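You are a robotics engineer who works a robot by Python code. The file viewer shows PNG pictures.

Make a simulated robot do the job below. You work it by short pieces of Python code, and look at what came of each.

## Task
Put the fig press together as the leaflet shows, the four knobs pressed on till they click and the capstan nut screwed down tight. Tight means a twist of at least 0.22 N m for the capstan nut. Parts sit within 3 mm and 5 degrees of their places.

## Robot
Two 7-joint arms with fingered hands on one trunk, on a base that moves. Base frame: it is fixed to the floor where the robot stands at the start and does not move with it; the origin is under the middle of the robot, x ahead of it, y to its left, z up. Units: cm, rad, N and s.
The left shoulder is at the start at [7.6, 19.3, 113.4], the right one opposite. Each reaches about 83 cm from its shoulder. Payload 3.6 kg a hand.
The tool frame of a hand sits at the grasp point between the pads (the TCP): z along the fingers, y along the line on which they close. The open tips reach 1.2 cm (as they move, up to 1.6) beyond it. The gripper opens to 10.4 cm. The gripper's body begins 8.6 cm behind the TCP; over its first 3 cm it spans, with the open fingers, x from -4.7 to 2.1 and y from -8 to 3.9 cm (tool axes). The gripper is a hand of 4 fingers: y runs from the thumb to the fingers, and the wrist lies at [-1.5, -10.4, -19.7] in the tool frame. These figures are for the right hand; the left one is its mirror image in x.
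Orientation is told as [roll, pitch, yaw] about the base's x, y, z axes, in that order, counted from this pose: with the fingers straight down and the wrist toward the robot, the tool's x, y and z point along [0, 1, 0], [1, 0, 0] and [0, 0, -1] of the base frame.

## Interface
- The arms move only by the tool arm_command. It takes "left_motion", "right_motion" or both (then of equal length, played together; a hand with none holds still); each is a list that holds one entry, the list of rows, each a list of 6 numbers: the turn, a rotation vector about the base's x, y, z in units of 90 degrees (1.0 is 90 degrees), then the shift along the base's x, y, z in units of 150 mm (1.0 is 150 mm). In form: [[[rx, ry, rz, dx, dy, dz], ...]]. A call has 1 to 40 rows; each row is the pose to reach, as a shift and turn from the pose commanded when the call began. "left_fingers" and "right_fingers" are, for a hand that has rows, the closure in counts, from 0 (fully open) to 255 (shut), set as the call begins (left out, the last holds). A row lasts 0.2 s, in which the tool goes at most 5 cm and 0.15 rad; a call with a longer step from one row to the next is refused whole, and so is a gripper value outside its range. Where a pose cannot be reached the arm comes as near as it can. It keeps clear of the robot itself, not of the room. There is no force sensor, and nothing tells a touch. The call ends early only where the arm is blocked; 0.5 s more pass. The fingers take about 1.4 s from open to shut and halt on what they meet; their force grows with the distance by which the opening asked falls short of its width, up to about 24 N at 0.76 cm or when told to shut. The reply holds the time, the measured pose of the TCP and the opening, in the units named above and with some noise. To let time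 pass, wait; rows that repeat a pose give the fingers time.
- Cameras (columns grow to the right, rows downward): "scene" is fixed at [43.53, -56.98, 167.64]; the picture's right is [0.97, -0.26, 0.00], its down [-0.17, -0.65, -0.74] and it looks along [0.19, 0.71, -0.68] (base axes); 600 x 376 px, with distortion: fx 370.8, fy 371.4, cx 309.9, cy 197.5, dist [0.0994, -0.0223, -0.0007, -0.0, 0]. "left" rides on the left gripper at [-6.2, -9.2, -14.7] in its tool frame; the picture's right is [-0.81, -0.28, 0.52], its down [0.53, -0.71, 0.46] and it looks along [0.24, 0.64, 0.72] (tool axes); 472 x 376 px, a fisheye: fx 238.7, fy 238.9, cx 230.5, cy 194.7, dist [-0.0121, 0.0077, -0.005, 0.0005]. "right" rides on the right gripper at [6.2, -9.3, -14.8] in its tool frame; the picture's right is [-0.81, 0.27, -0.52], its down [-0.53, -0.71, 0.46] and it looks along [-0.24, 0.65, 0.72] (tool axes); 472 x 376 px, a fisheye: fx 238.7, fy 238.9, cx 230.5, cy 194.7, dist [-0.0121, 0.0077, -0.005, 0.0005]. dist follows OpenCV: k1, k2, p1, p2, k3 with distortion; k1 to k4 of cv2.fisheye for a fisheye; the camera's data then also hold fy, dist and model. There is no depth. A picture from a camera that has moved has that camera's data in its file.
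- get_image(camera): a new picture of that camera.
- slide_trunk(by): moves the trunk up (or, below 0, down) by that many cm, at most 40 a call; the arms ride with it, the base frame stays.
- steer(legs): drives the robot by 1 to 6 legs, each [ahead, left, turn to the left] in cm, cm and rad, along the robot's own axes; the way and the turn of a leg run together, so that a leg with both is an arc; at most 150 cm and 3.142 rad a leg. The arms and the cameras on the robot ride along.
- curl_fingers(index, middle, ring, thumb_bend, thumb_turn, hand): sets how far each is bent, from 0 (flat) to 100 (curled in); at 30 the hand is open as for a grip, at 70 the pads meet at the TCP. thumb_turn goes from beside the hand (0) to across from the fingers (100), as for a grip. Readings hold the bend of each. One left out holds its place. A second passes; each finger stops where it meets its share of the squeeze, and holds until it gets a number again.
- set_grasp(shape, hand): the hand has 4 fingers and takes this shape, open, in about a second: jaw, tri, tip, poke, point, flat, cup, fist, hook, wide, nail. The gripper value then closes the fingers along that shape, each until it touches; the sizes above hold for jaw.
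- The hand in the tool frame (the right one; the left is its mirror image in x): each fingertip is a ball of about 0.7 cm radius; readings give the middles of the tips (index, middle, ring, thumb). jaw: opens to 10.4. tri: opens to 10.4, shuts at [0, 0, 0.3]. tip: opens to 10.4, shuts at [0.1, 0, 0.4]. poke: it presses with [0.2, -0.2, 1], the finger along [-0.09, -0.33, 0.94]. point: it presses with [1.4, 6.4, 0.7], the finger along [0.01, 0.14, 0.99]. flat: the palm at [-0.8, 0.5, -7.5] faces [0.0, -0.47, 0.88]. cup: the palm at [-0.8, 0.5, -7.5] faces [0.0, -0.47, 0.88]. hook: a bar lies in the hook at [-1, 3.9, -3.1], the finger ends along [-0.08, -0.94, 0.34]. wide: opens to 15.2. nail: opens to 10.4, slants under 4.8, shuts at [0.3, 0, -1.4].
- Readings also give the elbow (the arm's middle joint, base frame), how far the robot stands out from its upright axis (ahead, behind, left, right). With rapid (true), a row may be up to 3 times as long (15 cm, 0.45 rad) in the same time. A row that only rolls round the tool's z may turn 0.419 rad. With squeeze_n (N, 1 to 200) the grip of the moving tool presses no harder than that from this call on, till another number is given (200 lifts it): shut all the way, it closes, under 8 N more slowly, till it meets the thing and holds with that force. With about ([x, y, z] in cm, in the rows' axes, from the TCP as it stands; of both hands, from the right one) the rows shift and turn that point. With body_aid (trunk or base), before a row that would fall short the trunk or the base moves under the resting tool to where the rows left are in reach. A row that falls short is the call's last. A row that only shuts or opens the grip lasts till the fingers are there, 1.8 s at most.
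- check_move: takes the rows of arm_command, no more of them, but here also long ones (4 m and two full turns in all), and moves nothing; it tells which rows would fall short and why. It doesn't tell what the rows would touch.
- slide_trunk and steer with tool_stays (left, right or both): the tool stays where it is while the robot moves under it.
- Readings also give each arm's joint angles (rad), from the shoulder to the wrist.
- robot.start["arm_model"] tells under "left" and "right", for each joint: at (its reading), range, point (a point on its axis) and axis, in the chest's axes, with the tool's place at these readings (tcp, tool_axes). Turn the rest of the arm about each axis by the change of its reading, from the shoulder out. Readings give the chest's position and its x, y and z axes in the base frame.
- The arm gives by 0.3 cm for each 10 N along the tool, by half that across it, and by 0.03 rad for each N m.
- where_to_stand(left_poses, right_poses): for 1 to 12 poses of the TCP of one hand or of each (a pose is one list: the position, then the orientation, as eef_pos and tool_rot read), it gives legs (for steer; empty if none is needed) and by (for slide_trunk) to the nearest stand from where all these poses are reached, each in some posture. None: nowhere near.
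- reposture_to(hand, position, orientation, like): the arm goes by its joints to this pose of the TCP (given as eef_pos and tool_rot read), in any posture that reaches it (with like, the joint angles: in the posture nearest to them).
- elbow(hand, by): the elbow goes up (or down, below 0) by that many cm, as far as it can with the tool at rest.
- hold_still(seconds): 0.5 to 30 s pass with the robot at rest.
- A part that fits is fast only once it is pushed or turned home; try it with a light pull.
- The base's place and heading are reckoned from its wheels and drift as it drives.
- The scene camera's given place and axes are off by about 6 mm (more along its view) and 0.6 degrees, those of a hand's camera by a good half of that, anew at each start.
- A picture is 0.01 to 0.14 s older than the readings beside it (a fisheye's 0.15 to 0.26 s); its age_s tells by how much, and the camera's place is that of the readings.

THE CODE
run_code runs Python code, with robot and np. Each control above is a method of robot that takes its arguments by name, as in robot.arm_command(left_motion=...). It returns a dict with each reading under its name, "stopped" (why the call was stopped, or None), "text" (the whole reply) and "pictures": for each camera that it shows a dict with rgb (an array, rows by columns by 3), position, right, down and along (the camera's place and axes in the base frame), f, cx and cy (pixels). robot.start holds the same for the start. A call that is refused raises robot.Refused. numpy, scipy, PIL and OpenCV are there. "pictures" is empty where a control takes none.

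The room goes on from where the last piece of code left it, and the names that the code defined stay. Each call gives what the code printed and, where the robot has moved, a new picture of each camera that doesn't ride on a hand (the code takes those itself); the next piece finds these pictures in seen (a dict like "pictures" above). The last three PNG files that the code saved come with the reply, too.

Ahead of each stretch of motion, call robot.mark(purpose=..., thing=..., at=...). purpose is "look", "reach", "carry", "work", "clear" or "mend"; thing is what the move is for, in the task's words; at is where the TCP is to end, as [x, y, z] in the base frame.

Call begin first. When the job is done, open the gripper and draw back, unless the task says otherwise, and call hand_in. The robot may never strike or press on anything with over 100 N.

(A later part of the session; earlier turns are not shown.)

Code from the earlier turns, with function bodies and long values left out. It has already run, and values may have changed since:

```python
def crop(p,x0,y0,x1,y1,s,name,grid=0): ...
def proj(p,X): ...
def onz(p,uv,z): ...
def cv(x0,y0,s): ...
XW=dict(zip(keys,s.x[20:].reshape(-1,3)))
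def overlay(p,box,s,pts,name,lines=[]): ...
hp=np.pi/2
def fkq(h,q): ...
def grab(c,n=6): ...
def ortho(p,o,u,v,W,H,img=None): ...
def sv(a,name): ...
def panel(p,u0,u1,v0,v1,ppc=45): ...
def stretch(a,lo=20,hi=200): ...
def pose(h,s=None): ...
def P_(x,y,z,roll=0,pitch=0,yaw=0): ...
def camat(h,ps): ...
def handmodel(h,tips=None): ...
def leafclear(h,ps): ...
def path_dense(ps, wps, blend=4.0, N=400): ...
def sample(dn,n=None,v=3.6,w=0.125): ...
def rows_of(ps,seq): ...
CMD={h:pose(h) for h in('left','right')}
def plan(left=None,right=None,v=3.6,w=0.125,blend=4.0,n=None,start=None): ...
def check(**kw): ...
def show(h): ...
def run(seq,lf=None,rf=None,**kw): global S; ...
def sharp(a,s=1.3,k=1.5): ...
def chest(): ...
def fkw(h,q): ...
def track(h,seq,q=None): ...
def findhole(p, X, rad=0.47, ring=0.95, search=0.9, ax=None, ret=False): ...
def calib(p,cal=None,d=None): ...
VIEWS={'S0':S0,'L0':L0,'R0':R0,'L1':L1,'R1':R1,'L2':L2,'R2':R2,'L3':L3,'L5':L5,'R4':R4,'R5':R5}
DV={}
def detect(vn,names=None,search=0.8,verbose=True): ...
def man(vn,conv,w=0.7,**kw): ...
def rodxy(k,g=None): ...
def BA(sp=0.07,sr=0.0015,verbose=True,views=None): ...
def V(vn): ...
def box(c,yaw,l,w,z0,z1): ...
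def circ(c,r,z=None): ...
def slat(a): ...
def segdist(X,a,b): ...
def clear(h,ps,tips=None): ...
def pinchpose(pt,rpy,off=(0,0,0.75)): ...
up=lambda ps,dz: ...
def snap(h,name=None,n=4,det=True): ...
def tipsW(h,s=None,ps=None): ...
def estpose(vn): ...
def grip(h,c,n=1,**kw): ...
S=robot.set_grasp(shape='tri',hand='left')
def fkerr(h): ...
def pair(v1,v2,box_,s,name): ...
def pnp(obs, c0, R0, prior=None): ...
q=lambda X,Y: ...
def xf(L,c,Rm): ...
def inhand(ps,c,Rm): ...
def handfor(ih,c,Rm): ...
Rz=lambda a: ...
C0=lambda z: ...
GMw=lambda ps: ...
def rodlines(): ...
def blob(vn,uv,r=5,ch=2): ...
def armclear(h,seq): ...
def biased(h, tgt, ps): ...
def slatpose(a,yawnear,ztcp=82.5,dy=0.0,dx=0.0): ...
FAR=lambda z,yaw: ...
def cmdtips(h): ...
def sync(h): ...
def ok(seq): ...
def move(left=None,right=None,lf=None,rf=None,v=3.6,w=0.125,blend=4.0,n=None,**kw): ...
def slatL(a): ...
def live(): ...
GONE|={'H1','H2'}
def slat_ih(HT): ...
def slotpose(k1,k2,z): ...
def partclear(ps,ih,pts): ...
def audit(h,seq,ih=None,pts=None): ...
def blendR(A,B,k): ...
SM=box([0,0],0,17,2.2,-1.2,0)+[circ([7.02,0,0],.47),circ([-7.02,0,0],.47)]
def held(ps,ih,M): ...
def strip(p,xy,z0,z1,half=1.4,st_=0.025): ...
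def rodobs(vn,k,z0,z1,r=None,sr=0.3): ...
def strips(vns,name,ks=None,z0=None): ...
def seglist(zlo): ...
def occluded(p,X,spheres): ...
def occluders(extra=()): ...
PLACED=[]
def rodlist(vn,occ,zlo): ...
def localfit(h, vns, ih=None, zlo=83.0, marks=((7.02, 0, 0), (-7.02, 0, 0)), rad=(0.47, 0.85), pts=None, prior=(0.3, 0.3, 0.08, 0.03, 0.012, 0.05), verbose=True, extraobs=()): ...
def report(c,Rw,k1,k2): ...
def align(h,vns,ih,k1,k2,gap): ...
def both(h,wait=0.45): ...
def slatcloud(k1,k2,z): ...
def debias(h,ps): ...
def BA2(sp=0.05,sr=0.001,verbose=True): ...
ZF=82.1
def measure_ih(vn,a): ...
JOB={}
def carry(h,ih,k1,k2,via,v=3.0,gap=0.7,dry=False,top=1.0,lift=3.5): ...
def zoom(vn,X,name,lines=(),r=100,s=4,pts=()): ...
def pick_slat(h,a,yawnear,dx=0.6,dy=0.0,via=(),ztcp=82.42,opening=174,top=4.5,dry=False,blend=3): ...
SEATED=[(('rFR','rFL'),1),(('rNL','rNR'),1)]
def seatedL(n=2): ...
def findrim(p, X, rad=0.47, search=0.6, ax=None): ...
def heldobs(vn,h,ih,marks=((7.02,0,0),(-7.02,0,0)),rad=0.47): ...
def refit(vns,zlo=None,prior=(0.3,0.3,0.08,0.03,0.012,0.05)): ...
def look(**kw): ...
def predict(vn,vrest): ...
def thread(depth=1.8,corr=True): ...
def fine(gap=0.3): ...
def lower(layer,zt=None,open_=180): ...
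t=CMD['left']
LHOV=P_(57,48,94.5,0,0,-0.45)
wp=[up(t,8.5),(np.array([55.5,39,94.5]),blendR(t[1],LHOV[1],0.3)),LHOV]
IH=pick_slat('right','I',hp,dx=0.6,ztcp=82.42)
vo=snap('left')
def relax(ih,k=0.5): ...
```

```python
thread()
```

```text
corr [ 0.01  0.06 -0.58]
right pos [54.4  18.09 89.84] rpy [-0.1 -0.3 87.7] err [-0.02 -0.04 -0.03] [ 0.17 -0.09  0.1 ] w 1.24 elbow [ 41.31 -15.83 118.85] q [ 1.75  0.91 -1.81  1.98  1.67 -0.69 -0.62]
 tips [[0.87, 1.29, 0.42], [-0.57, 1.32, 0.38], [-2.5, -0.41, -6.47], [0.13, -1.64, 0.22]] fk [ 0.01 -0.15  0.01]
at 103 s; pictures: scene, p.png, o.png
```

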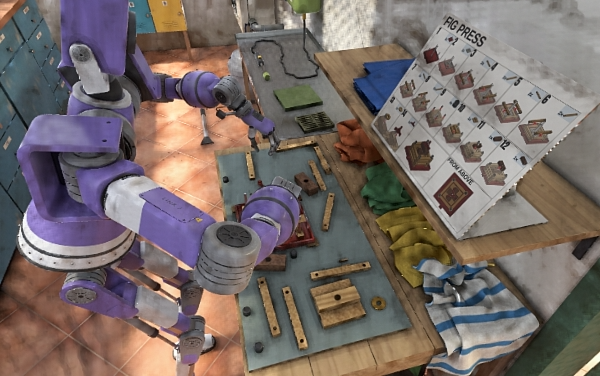

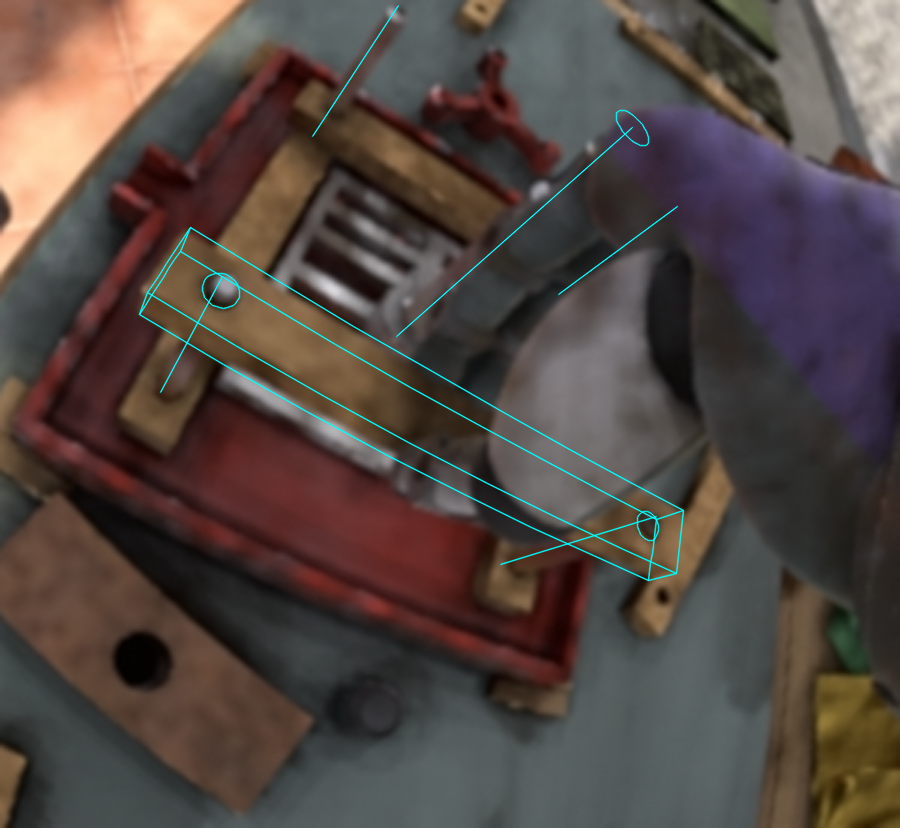

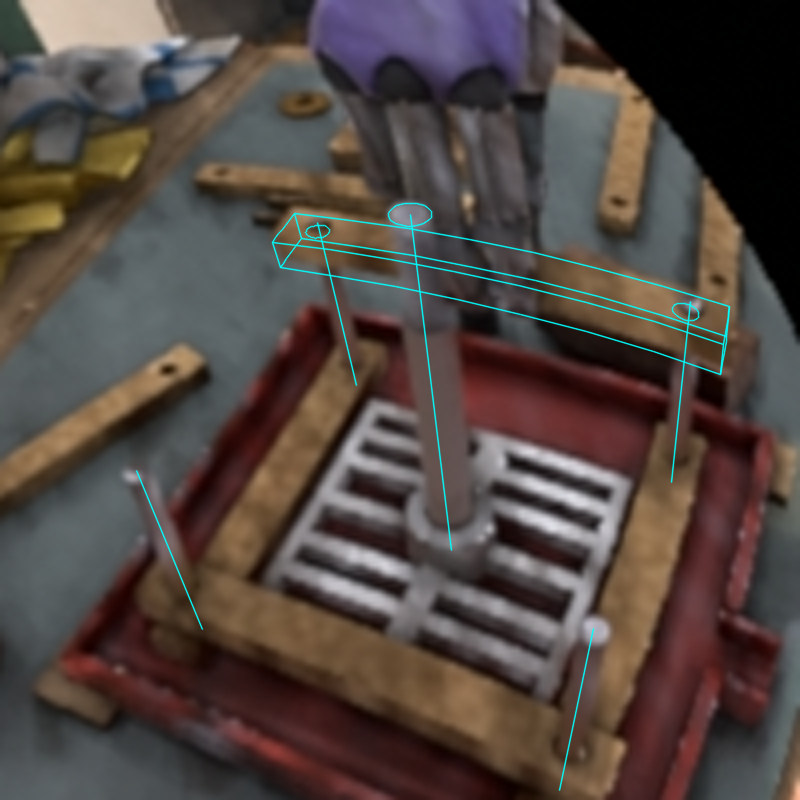

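```python
print('plate edge',onz(V(JOB['vq']),[cv(80,100,3)(0,555),cv(80,100,3)(430,752)],82.3))
lower(2)
t=CMD['right']
IH=pick_slat('right','J',hp,dx=0.6,via=[up(t,8.6),(np.array([60,11,93.]),t[1])],top=6)
vo=snap('left'); localfit('left',[vo],zlo=84.8)
zoom(vo,C0(85),'o.png',seatedL(1)+rodlines(),r=110,s=5)
ZLO=84.8
carry('right',relax(IH),'rFR','rFL',[(69,10,93,0.3),(64,22,94,0.9)],dry=True)
```

```text
plate edge [[60.9  -1.79 82.3 ]
 [71.03 -1.38 82.3 ]]
right pos [54.52 18.17 84.58] rpy [-0.1 -0.4 87.8] err [ 0.1   0.04 -0.08] [ 0.23 -0.15  0.22] w 1.25 elbow [ 41.9  -14.79 116.47] q [ 1.66  0.85 -1.86  1.89  1.65 -0.59 -0.69]
 tips [[0.93, 1.25, 0.45], [-0.45, 1.24, 0.3], [-2.5, -0.41, -6.47], [0.24, -1.61, 0.34]] fk [ 0.02 -0.1  -0.04]
right pos [54.52 18.16 84.58] rpy [-0.1 -0.5 87.8] err [ 0.1   0.03 -0.08] [ 0.28 -0.1   0.16] w 3.2 elbow [ 41.9  -14.79 116.47] q [ 1.66  0.85 -1.86  1.89  1.65 -0.59 -0.69]
right hand [1.5, 1.5, 1.9, 3.7, 3.2, 4.5, 5.9, 8.0, 10.4, 12.5, 12.7, 12.7, 12.7, 12.7]
right pos [69.4   2.1  82.33] rpy [-0.2 -0.1 87.7] err [0.18 0.16 0.02] [ 0.11 -0.23 -0.27] w 3.4 elbow [ 43.95 -11.51 113.79] q [ 1.53  0.72 -1.57  0.92  2.2  -1.1  -1.62]
 tips [[0.89, 2.32, 0.41], [-0.94, 2.49, 0.46], [-2.54, -0.71, -5.58], [0.06, -2.37, 0.31]]
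right pos [69.23  1.88 82.45] rpy [-0.1  0.2 87.8] err [ 0.01 -0.06  0.14] [-0.23 -0.11 -0.15] w 1.94 elbow [ 43.83 -11.6  113.67] q [ 1.53  0.72 -1.57  0.93  2.19 -1.1  -1.62]
 tips [[0.86, 1.17, 0.41], [-0.9, 2.54, 0.48], [-2.52, -0.64, -5.58], [-0.05, -2.07, 0.4]]
R66_ holes 5 rods rFL-0.01 rFL+0.03 rFR-0.13 rFR-0.03 rFR-0.03 post+0.03 post-0.02 d [ 0.01  0.05 -0.1   0.01  0.02 -0.03]
rms 0.95 held obs [] in-hand change 
 holes [(array([ 0.01, -0.43,  0.  ]), 0.99), (array([ 0. , -0.2,  0. ]), 0.97)]
est-cmd [-0.08  0.08  0.16]
 in tool [array([ 6.44, -0.39,  0.12]), array([-7.55, -0.09,  0.15])] 13.990024858951493
L67_ holes 10 rods rNL+0.02 rNL-0.05 rNL-0.01 rFL+0.05 rFL+0.01 rFR-0.06 rFR-0.04 rNR+0.03 rNR+0.03 post-0.02 post-0.03 post-0.05 d [-0.1   0.1  -0.01  0.07  0.04  0.07]
rms 0.61 held obs [] in-hand change 
right hand [13.0, 12.2, 10.5, 9.2, 8.1, 7.0, 5.7, 4.5, 3.4, 2.9, 2.6, 2.6, 3.1, 3.1, 1.6, 1.3, 1.3, 1.3]
right part [14.7, 14.2, 12.9, 11.5, 10.0, 8.7, 7.4, 6.1, 4.8, 3.7, 2.9, 2.3, 2.1, 1.7, 1.4, 0.5, 0.4, 0.4]
q4 [0.97, 1.03, 1.03, 1.02, 1.0, 0.98, 0.97, 0.95, 0.94, 0.93, 0.91, 0.9, 0.89, 0.91, 0.95, 0.94, 0.94, 0.94]
[61.64 24.64 92.28] [ -0.15  -0.   179.34] True
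at 110 s; pictures: scene, p.png, o.png
```

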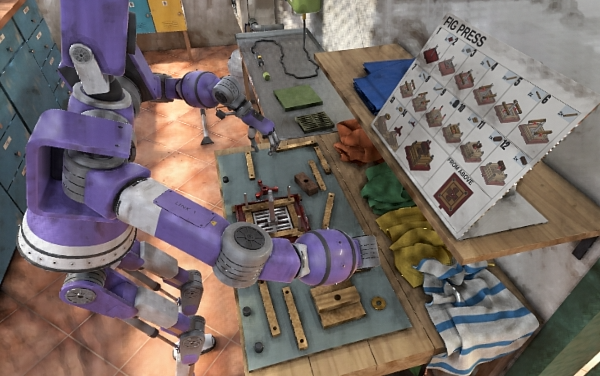

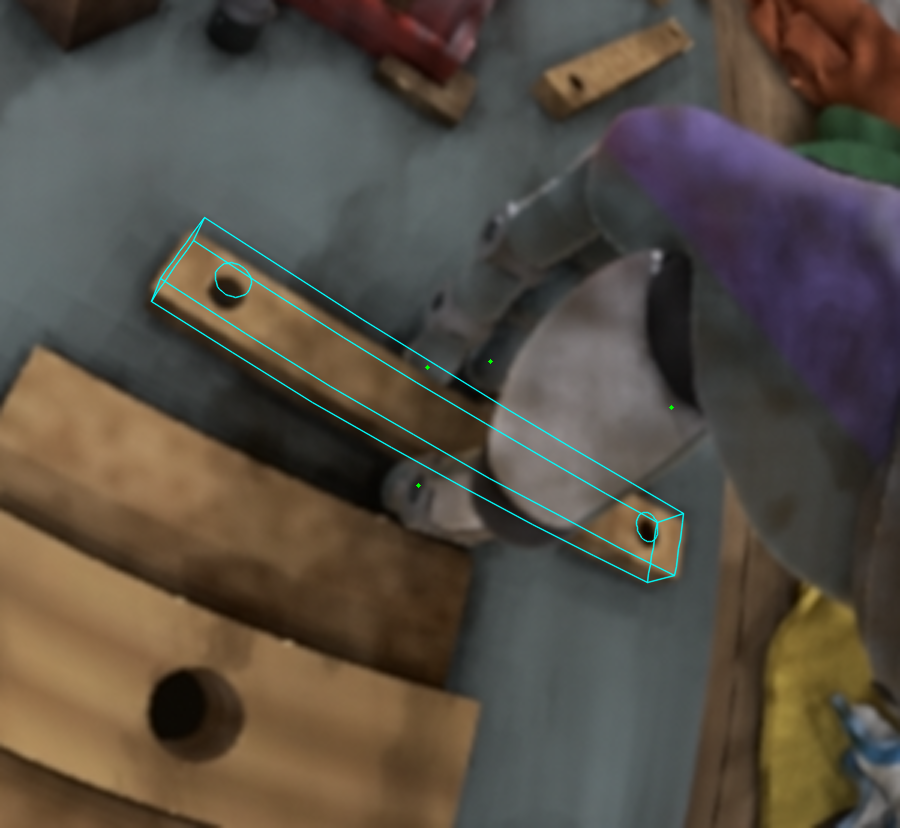

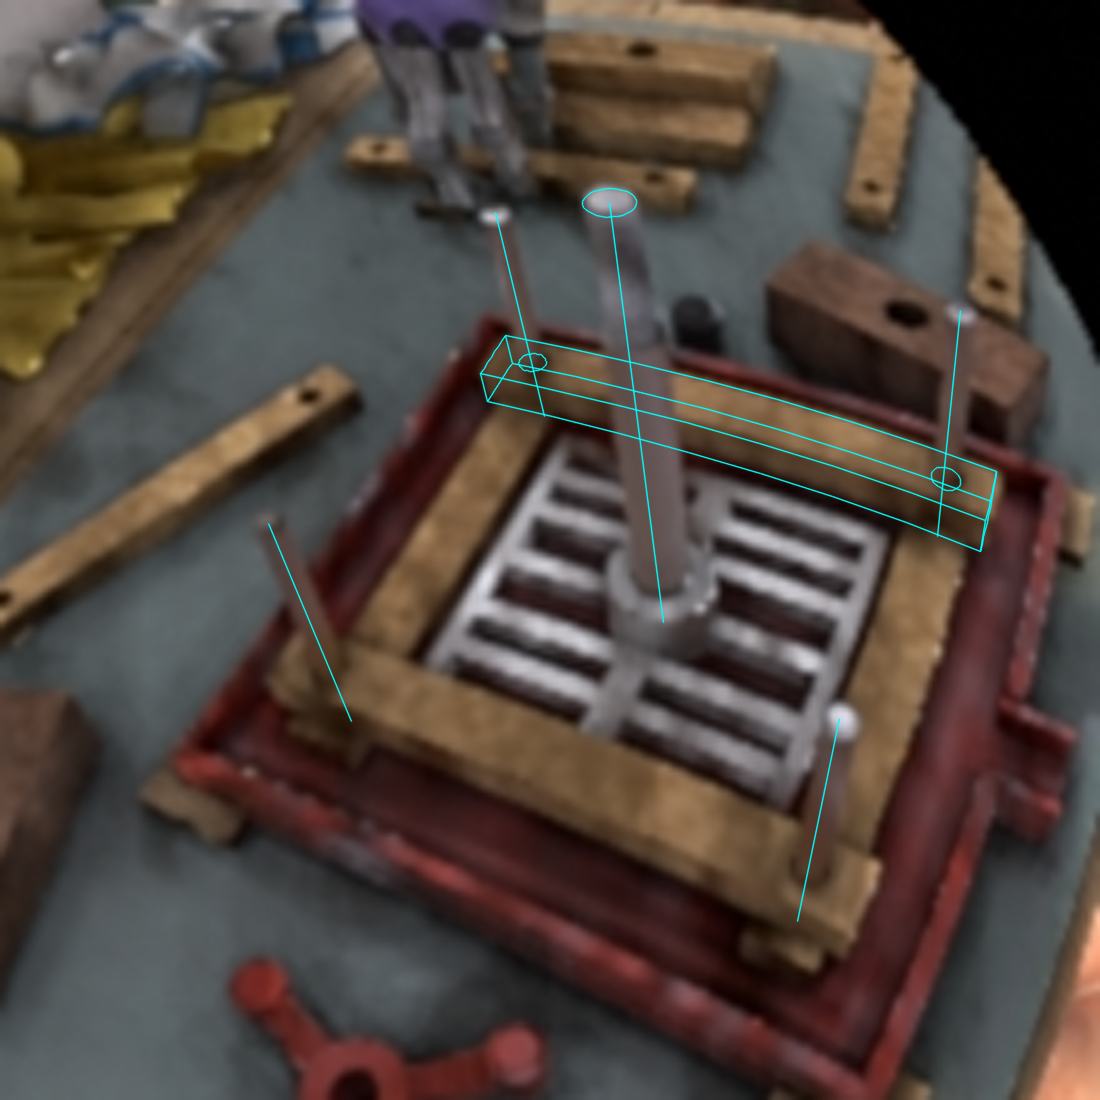

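```python
def top(vn,cx,cy,z,half=5,px=45):
    return ortho(V(vn),np.array([cx+half,cy+half,z]),np.array([0,-2.*half,0]),np.array([-2.*half,0,0]),2*half*px,2*half*px)
vsl=['R5','R31_','R33_','R45_','R60_','L29_','L30_','S0']
ims=[top(v_,71,4.5,81.2)*1.5 for v_ in vsl]
sv(np.vstack([np.hstack(ims[:4]),np.hstack(ims[4:])]),'p.png')
crop(VIEWS['L67_'],*(proj(V('L67_'),[70.5,4,82])[0].astype(int)-30),*(proj(V('L67_'),[70.5,4,82])[0].astype(int)+30),14,'o.png')
crop(VIEWS['R66_'],190,160,300,290,9,'q.png')
print(tipsW('right'),S['right_bend'])
```

```text
[[68.42  3.08 82.03]
 [70.23  4.38 81.96]
 [71.71  1.17 88.04]
 [69.2  -0.19 82.06]] [65.0, 56.0, 95.0, 63.0, 100.0]
at 110 s; pictures: p.png, o.png, q.png
```

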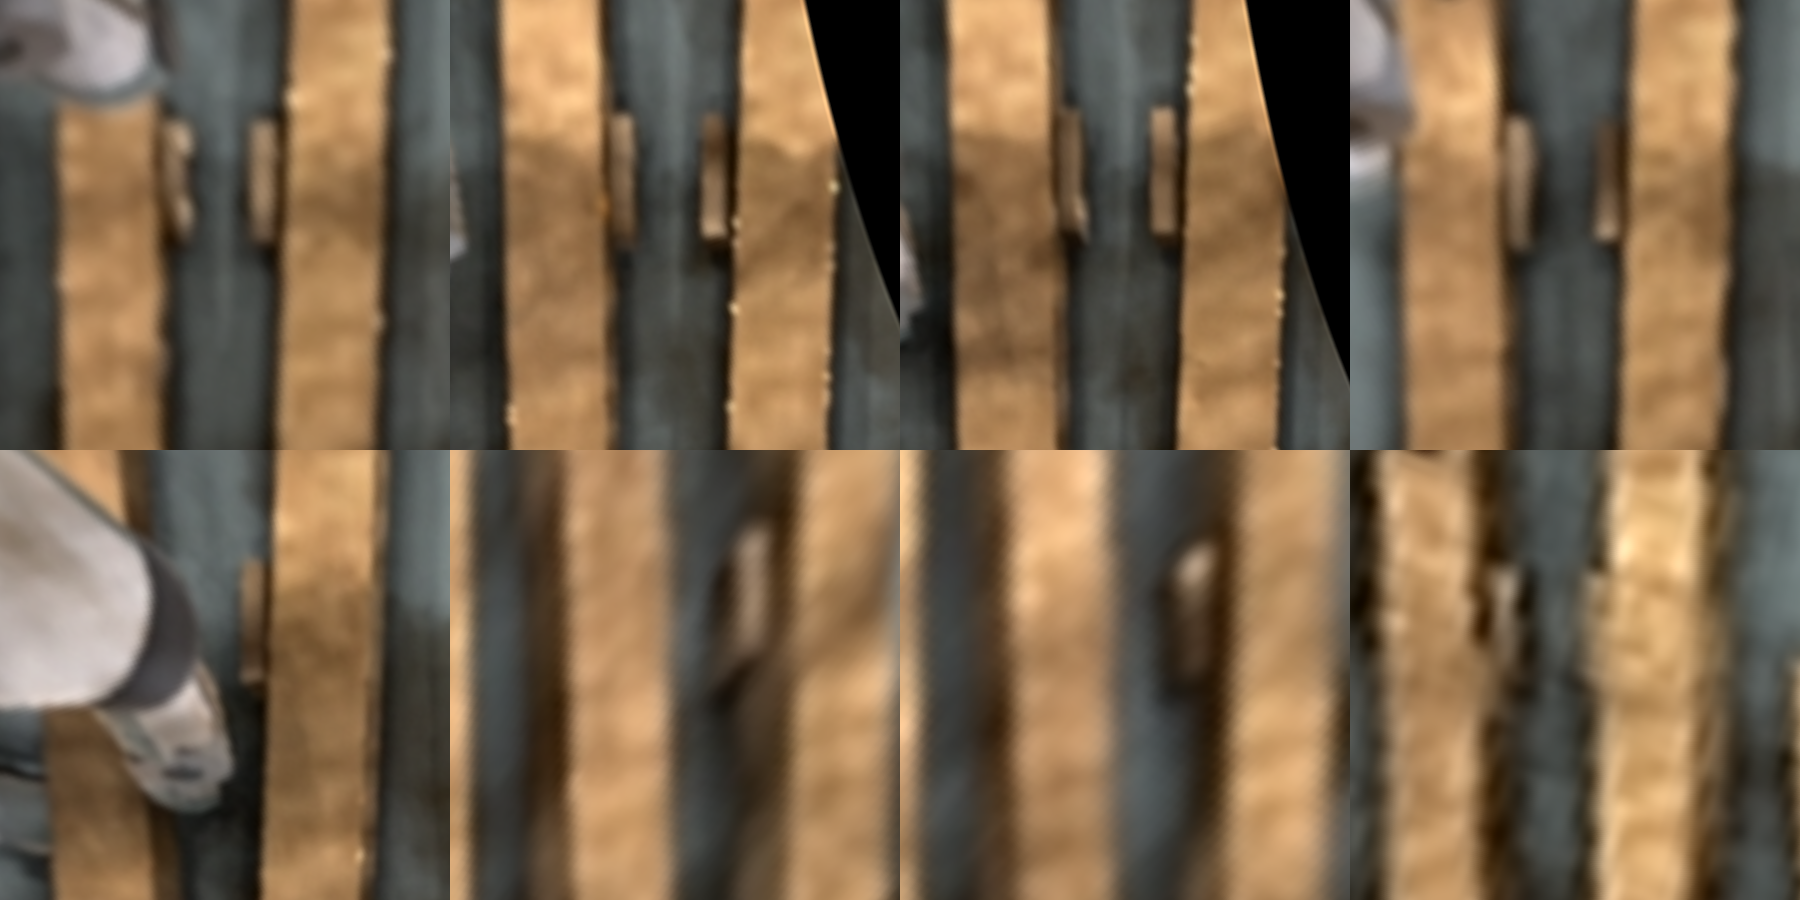

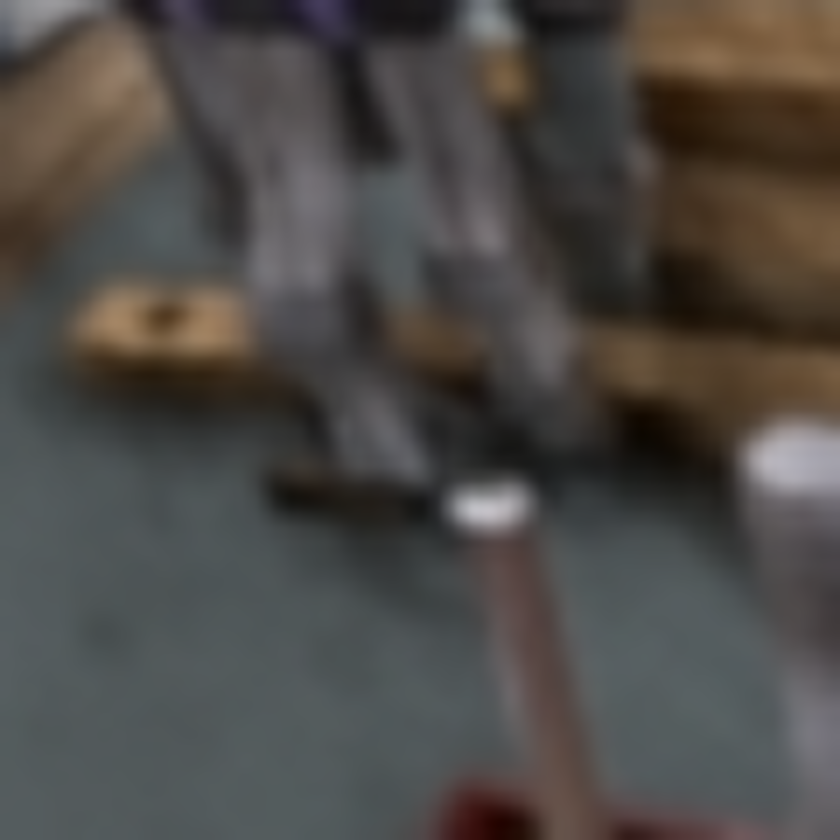

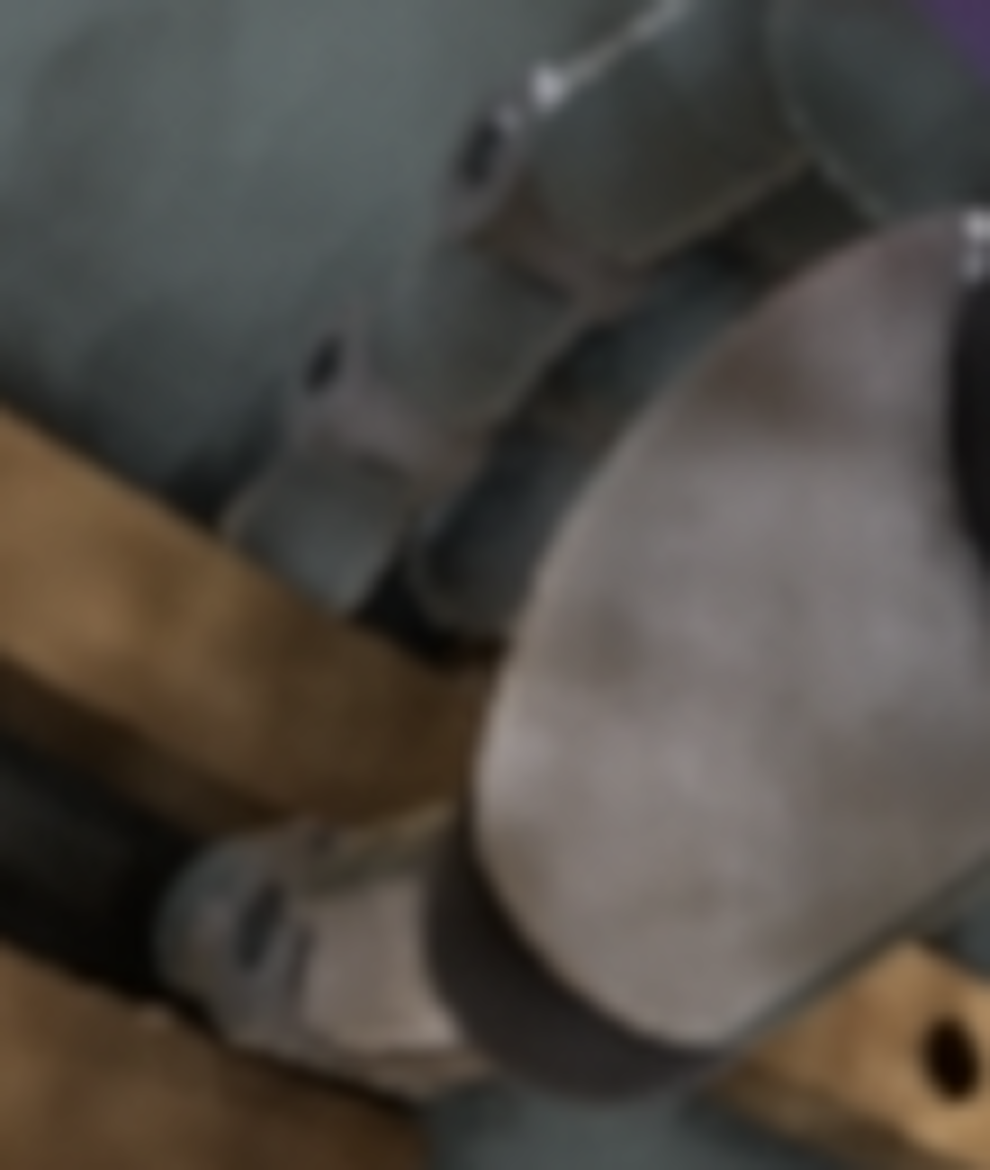

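```python
ps=estpose('R66_'); hs=[findhole(V('R66_'),XW['J'+k],ring=0.8)[3] for k in '12']
XWJ=(XW['J1'].copy(),XW['J2'].copy())
t=CMD['right']; g=(t[0]+t[1]@[1.2,-0.1,0],t[1])
robot.mark(purpose="mend",thing="slat",at=g[0].tolist())
run({'right':[t,up(t,0.15),up(g,0.15),g]},rf=176); print(S['right_fingertips'])
grip('right',255,n=3); print(S['right_fingertips'])
vn=snap('right'); localfit('right',[vn],zlo=84.8); JOB['vq']=vn
IH=measure_ih(vn,'J'); ps=estpose(vn)
overlay(V(vn),(80,100,380,376),3,[(x,'') for x in tipsW('right',ps=ps)],'p.png',held(ps,IH,SM))
```

```text
right pos [68.09  1.74 82.25] rpy [-0.2  0.  87.7] err [ 0.07 -0.15 -0.06] [-0.01 -0.17 -0.27] w 2.86 elbow [ 43.03 -12.6  114.3 ] q [ 1.54  0.76 -1.62  1.01  2.22 -1.05 -1.61]
[[0.78, 2.06, 0.37], [-0.9, 2.19, 0.39], [-2.43, -0.6, -5.65], [0.03, -1.92, 0.27]]
right pos [68.13  2.01 82.42] rpy [-0.1 -0.2 87.7] err [0.11 0.12 0.11] [ 0.17 -0.12 -0.27] w 1.56 elbow [ 43.26 -12.65 114.44] q [ 1.54  0.76 -1.62  1.01  2.22 -1.05 -1.61]
[[0.85, 1.29, 0.53], [-0.87, 1.34, 0.39], [-2.49, -0.72, -5.48], [-0.06, -1.78, 0.36]]
R68_ holes 5 rods rFL-0.06 rFL-0.05 rFR+0.00 rFR-0.04 post-0.01 post+0.05 post+0.00 d [-0.08 -0.01  0.06 -0.05  0.09  0.03]
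rms 1.25 held obs [] in-hand change 
 in tool [array([ 5.27, -0.38,  0.1 ]), array([-8.68, -0.19,  0.14])] 13.952168461588691
at 114 s; pictures: scene, p.png
```

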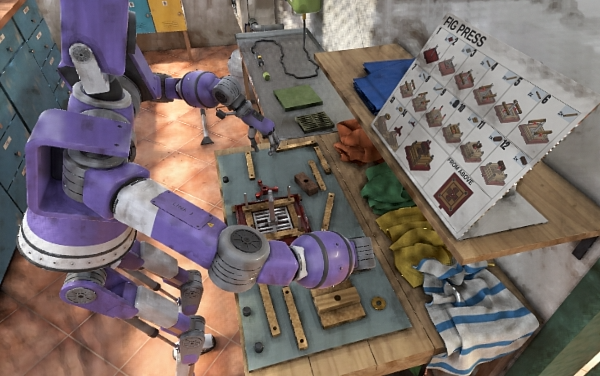

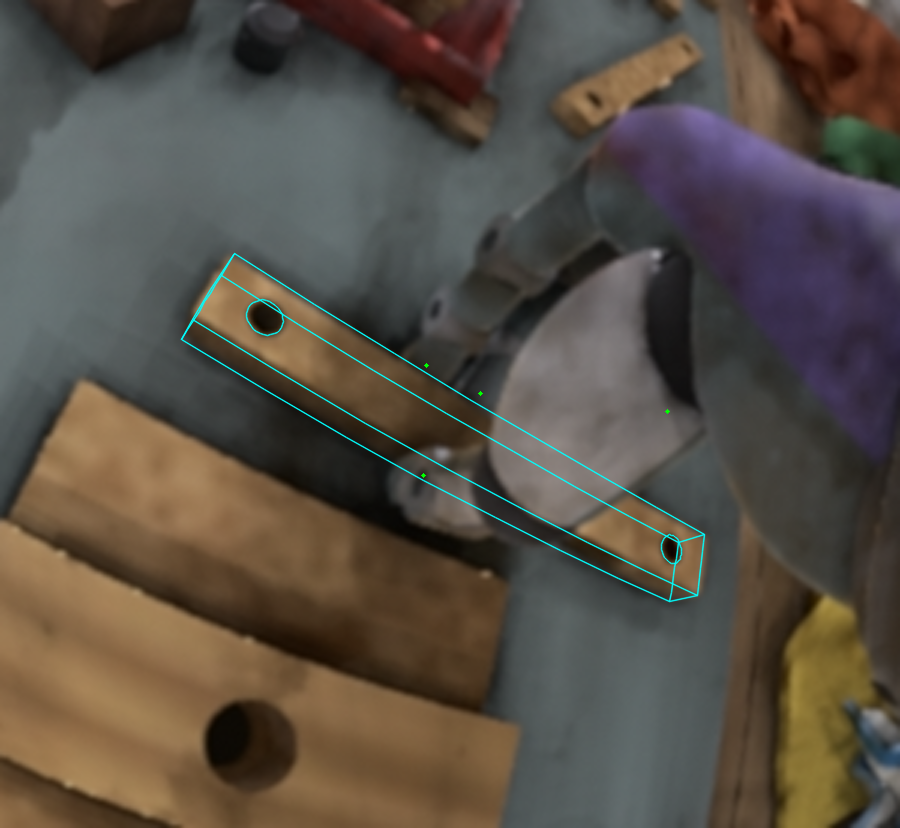

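```python
GONE.add('plate')
carry('right',relax(IH),'rFR','rFL',[(68.5,10,93,0.3),(64,21,94,0.9)],gap=0.7)
```

```text
right hand [12.5, 11.7, 10.0, 8.7, 7.9, 7.0, 5.9, 5.0, 4.0, 3.1, 2.4, 2.2, 2.5, 3.1, 2.3, 1.8, 1.8, 1.8]
right part [14.8, 14.2, 12.9, 11.4, 9.9, 8.6, 7.4, 6.1, 4.9, 3.9, 3.1, 2.5, 2.2, 1.7, 1.4, 0.5, 0.4, 0.4]
q4 [1.06, 1.1, 1.09, 1.08, 1.05, 1.02, 1.0, 0.98, 0.96, 0.95, 0.93, 0.92, 0.91, 0.94, 0.99, 0.98, 0.98, 0.98]
[61.58 23.49 92.26] [ -0.16  -0.   179.58] True
right pos [61.54 23.47 92.24] rpy [ -0.3   0.  179.3] err [-0.04 -0.02 -0.02] [ 0.12 -0.   -0.24] w 1.23 elbow [ 51.43   5.46 118.39] q [ 1.79  0.13 -1.73  0.98  2.03 -1.77 -2.29]
  rim -7.02 [302.08 282.49] 4.0 (array([302.89, 282.59]), 0.8714408874511719)
R69_ holes 6 rods rFL+0.12 rNR-0.02 rNR+0.04 d [ 0.01 -0.09  0.16 -0.03  0.03  0.15]
L70_ holes 9 rods rNL+0.05 rNL-0.02 rNL-0.05 rNR-0.03 rNR+0.00 post-0.03 post+0.01 post-0.07 d [-0.1   0.08 -0.01  0.09  0.02  0.08]
rms 0.74 held obs [('R69_', -7.02), ('R69_', 7.02), ('R69_', -7.02), ('L70_', -7.02)] in-hand change [-0.09 -0.11 -0.05  0.01 -1.07  0.16]
 hole bottom - rod tip rFR [-0.07  0.06  0.78]
 hole bottom - rod tip rFL [-0.07  0.09  0.51]
 slat rpy [ -0.15  -1.09 -90.03]
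 tips [[0.91, 1.24, 0.37], [-0.87, 1.34, 0.39], [-2.5, -0.49, -6.58], [0.05, -1.73, 0.31]]
at 117 s; pictures: scene, st.png, p.png
```

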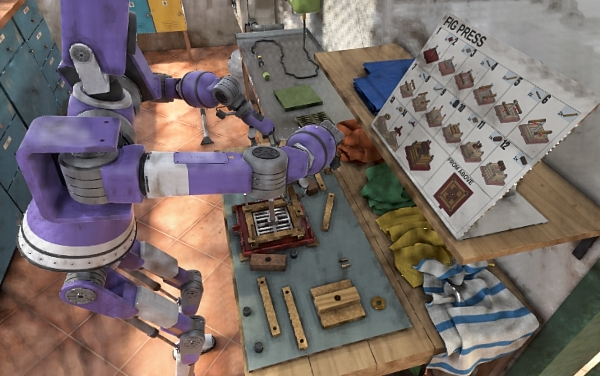

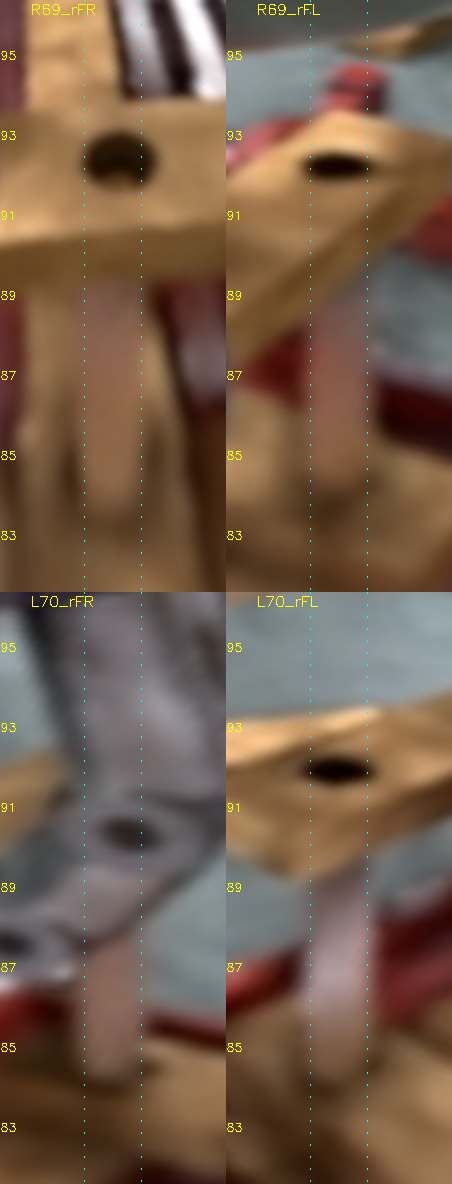

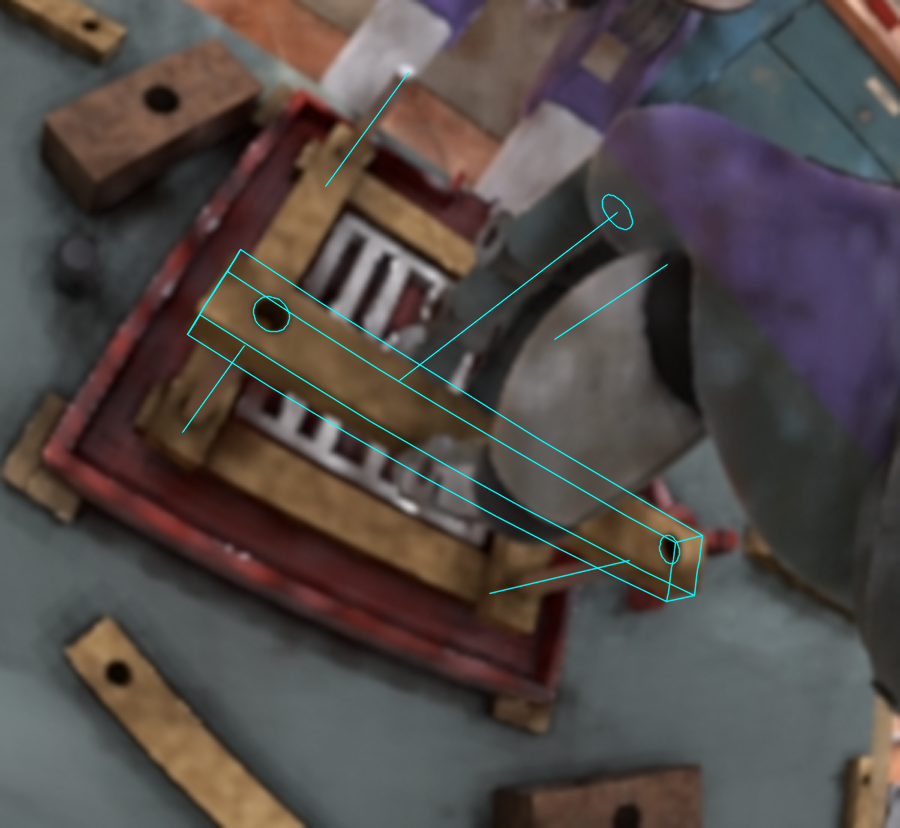

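```python
thread()
```

```text
corr [ 0.07 -0.1  -0.56]
right pos [61.64 23.35 89.92] rpy [ -1.2   0.2 179.5] err [-0.01 -0.04  0.01] [-0.05 -0.03 -0.13] w 1.24 elbow [ 51.23   5.69 116.82] q [ 1.75  0.13 -1.73  0.95  2.   -1.74 -2.32]
 tips [[0.91, 1.24, 0.37], [-0.87, 1.34, 0.39], [-2.5, -0.49, -6.58], [0.05, -1.73, 0.31]] fk [0.01 0.07 0.07]
at 119 s; pictures: scene, p.png, o.png
```

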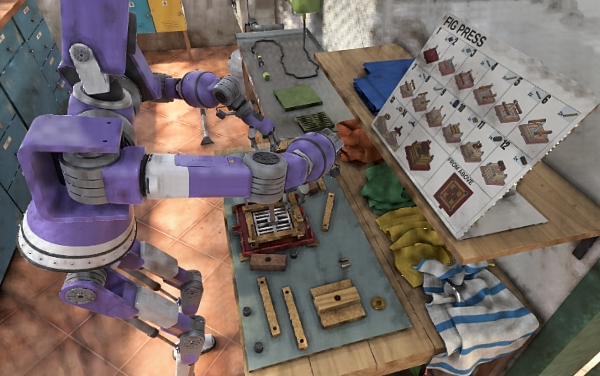

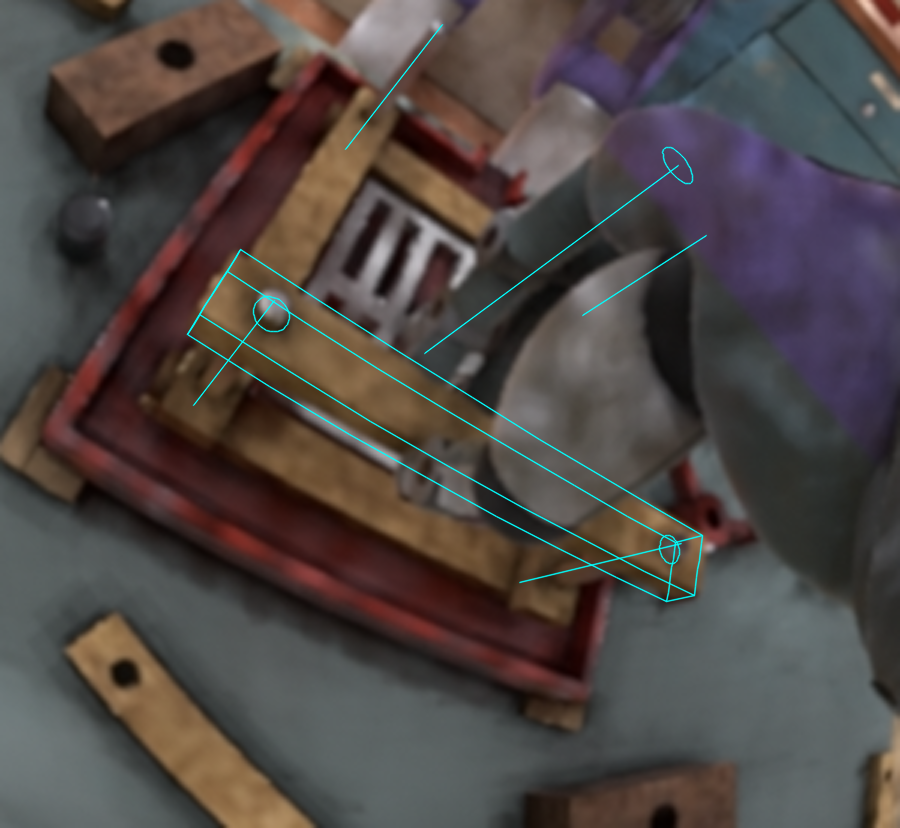

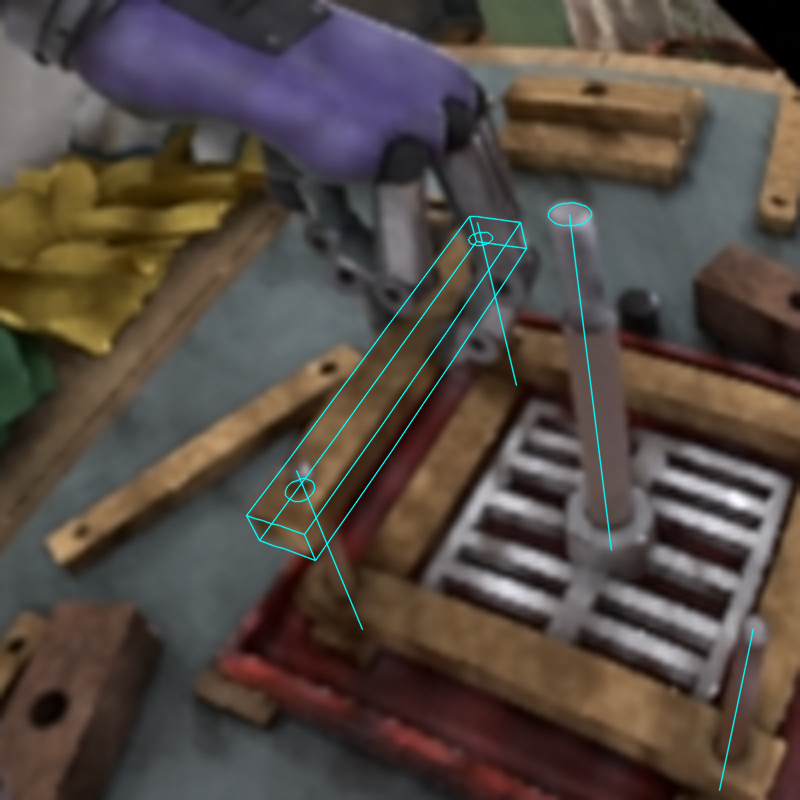

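```python
lower(3)
t=CMD['right']; RHOV=P_(61,4,95,0,0,1.25)
wp=[up(t,7.6),(np.array([65.5,15,95.5]),blendR(t[1],RHOV[1],0.5)),RHOV]
audit('right',plan(right=wp)); move(right=wp,rf=174)
IH=pick_slat('left','B',0,dx=0.6,top=6)
vo=snap('right'); localfit('right',[vo],zlo=86)
zoom(vo,C0(85),'o.png',seatedL(1)+rodlines(),r=110,s=5)
NEARVIA=[(55,52,90,0.1),(55,43,93,0.5),(52.3,35,93,0.8),(49.3,28.5,93,0.95)]
carry('left',relax(IH),'rNL','rNR',NEARVIA,top=0.5,dry=True)
```

```text
right pos [61.68 23.43 85.97] rpy [ -1.2   0.2 179.5] err [ 0.03  0.04 -0.01] [-0.05 -0.03 -0.13] w 1.23 elbow [ 50.72   7.14 115.05] q [ 1.67  0.08 -1.74  0.83  1.95 -1.71 -2.4 ]
 tips [[0.91, 1.24, 0.37], [-0.87, 1.34, 0.39], [-2.5, -0.49, -6.58], [0.05, -1.73, 0.31]] fk [0.01 0.09 0.05]
right pos [61.69 23.42 86.1 ] rpy [ -1.2   0.2 179.5] err [0.04 0.03 0.12] [-0.05 -0.03 -0.13] w 3.07 elbow [ 50.55   7.23 114.84] q [ 1.67  0.08 -1.74  0.84  1.95 -1.71 -2.4 ]
right hand [1.5, 1.5, 2.2, 3.1, 3.2, 2.9, 2.9, 3.1, 3.5, 3.9, 4.4, 4.9, 5.7, 6.6, 7.6, 8.7, 9.8, 10.6, 11.1]
right pos [61.04  3.96 94.95] rpy [-0.1 -0.1 71.7] err [ 0.04 -0.04 -0.05] [ 0.04 -0.07  0.11] w 3.29 elbow [ 34.95 -20.8  121.91] q [ 1.81  1.18 -1.7   1.8   1.94 -0.84 -0.84]
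left hand [14.8, 16.8, 19.3, 21.0, 20.5, 19.6, 19.2, 18.8, 18.6]
left pos [52.54 57.53 82.5 ] rpy [-0.1 -0.1 -3.3] err [0.21 0.1  0.07] [-0.06 -0.05 -0.45] w 3.09 elbow [ 17.14  72.74 108.97] q [-0.06  1.08 -0.1   2.16  0.47 -0.86  0.69]
 tips [[-0.83, 2.29, 0.45], [0.85, 2.32, 0.46], [2.5, -0.72, -5.68], [-0.01, -2.39, 0.35]]
left pos [52.52 57.52 82.51] rpy [-0.1  0.1 -3.3] err [0.19 0.09 0.08] [-0.05  0.06 -0.45] w 1.11 elbow [ 17.14  72.74 108.97] q [-0.06  1.08 -0.1   2.16  0.48 -0.86  0.69]
 tips [[-0.79, 1.3, 0.58], [0.95, 1.3, 0.4], [2.56, -0.73, -6.08], [0.01, -1.58, 0.29]]
L73_ holes 1 rods  d [ 0.09  0.01  0.07 -0.01 -0.05  0.02]
rms 0.46 held obs [] in-hand change 
 holes [(array([-0.05, -0.07,  0.  ]), 0.98), (array([-0.25,  0.  ,  0.  ]), 0.99)]
est-cmd [ 0.21 -0.03 -0.15]
 in tool [array([ 7.58, -0.31, -0.09]), array([-6.37, -0.4 , -0.04])] 13.95103483885178
R74_ holes 5 rods rNL+0.07 rNL+0.04 rFL+0.01 rFR+0.02 rNR-0.01 rNR-0.01 post-0.06 post-0.01 d [-0.05 -0.05  0.06 -0.02  0.01  0.03]
rms 0.65 held obs [] in-hand change 
left hand [19.2, 19.5, 18.5, 17.5, 16.1, 13.5, 11.1, 9.1, 6.6, 4.0, 2.0, 2.1, 1.2, 1.5, 1.6, 1.6, 1.6]
left part [17.4, 16.8, 15.0, 13.0, 10.7, 8.4, 6.4, 4.8, 4.0, 2.2, 2.1, 1.3, 1.1, 0.9, 0.6, 0.5, 0.5]
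q4 [2.2, 2.26, 2.3, 2.33, 2.37, 2.41, 2.43, 2.45, 2.47, 2.47, 2.46, 2.45, 2.42, 2.38, 2.36, 2.36, 2.36]
[48.09 24.43 92.2 ] [-0.2   0.    0.16] True
at 129 s; pictures: scene, p.png, o.png
```

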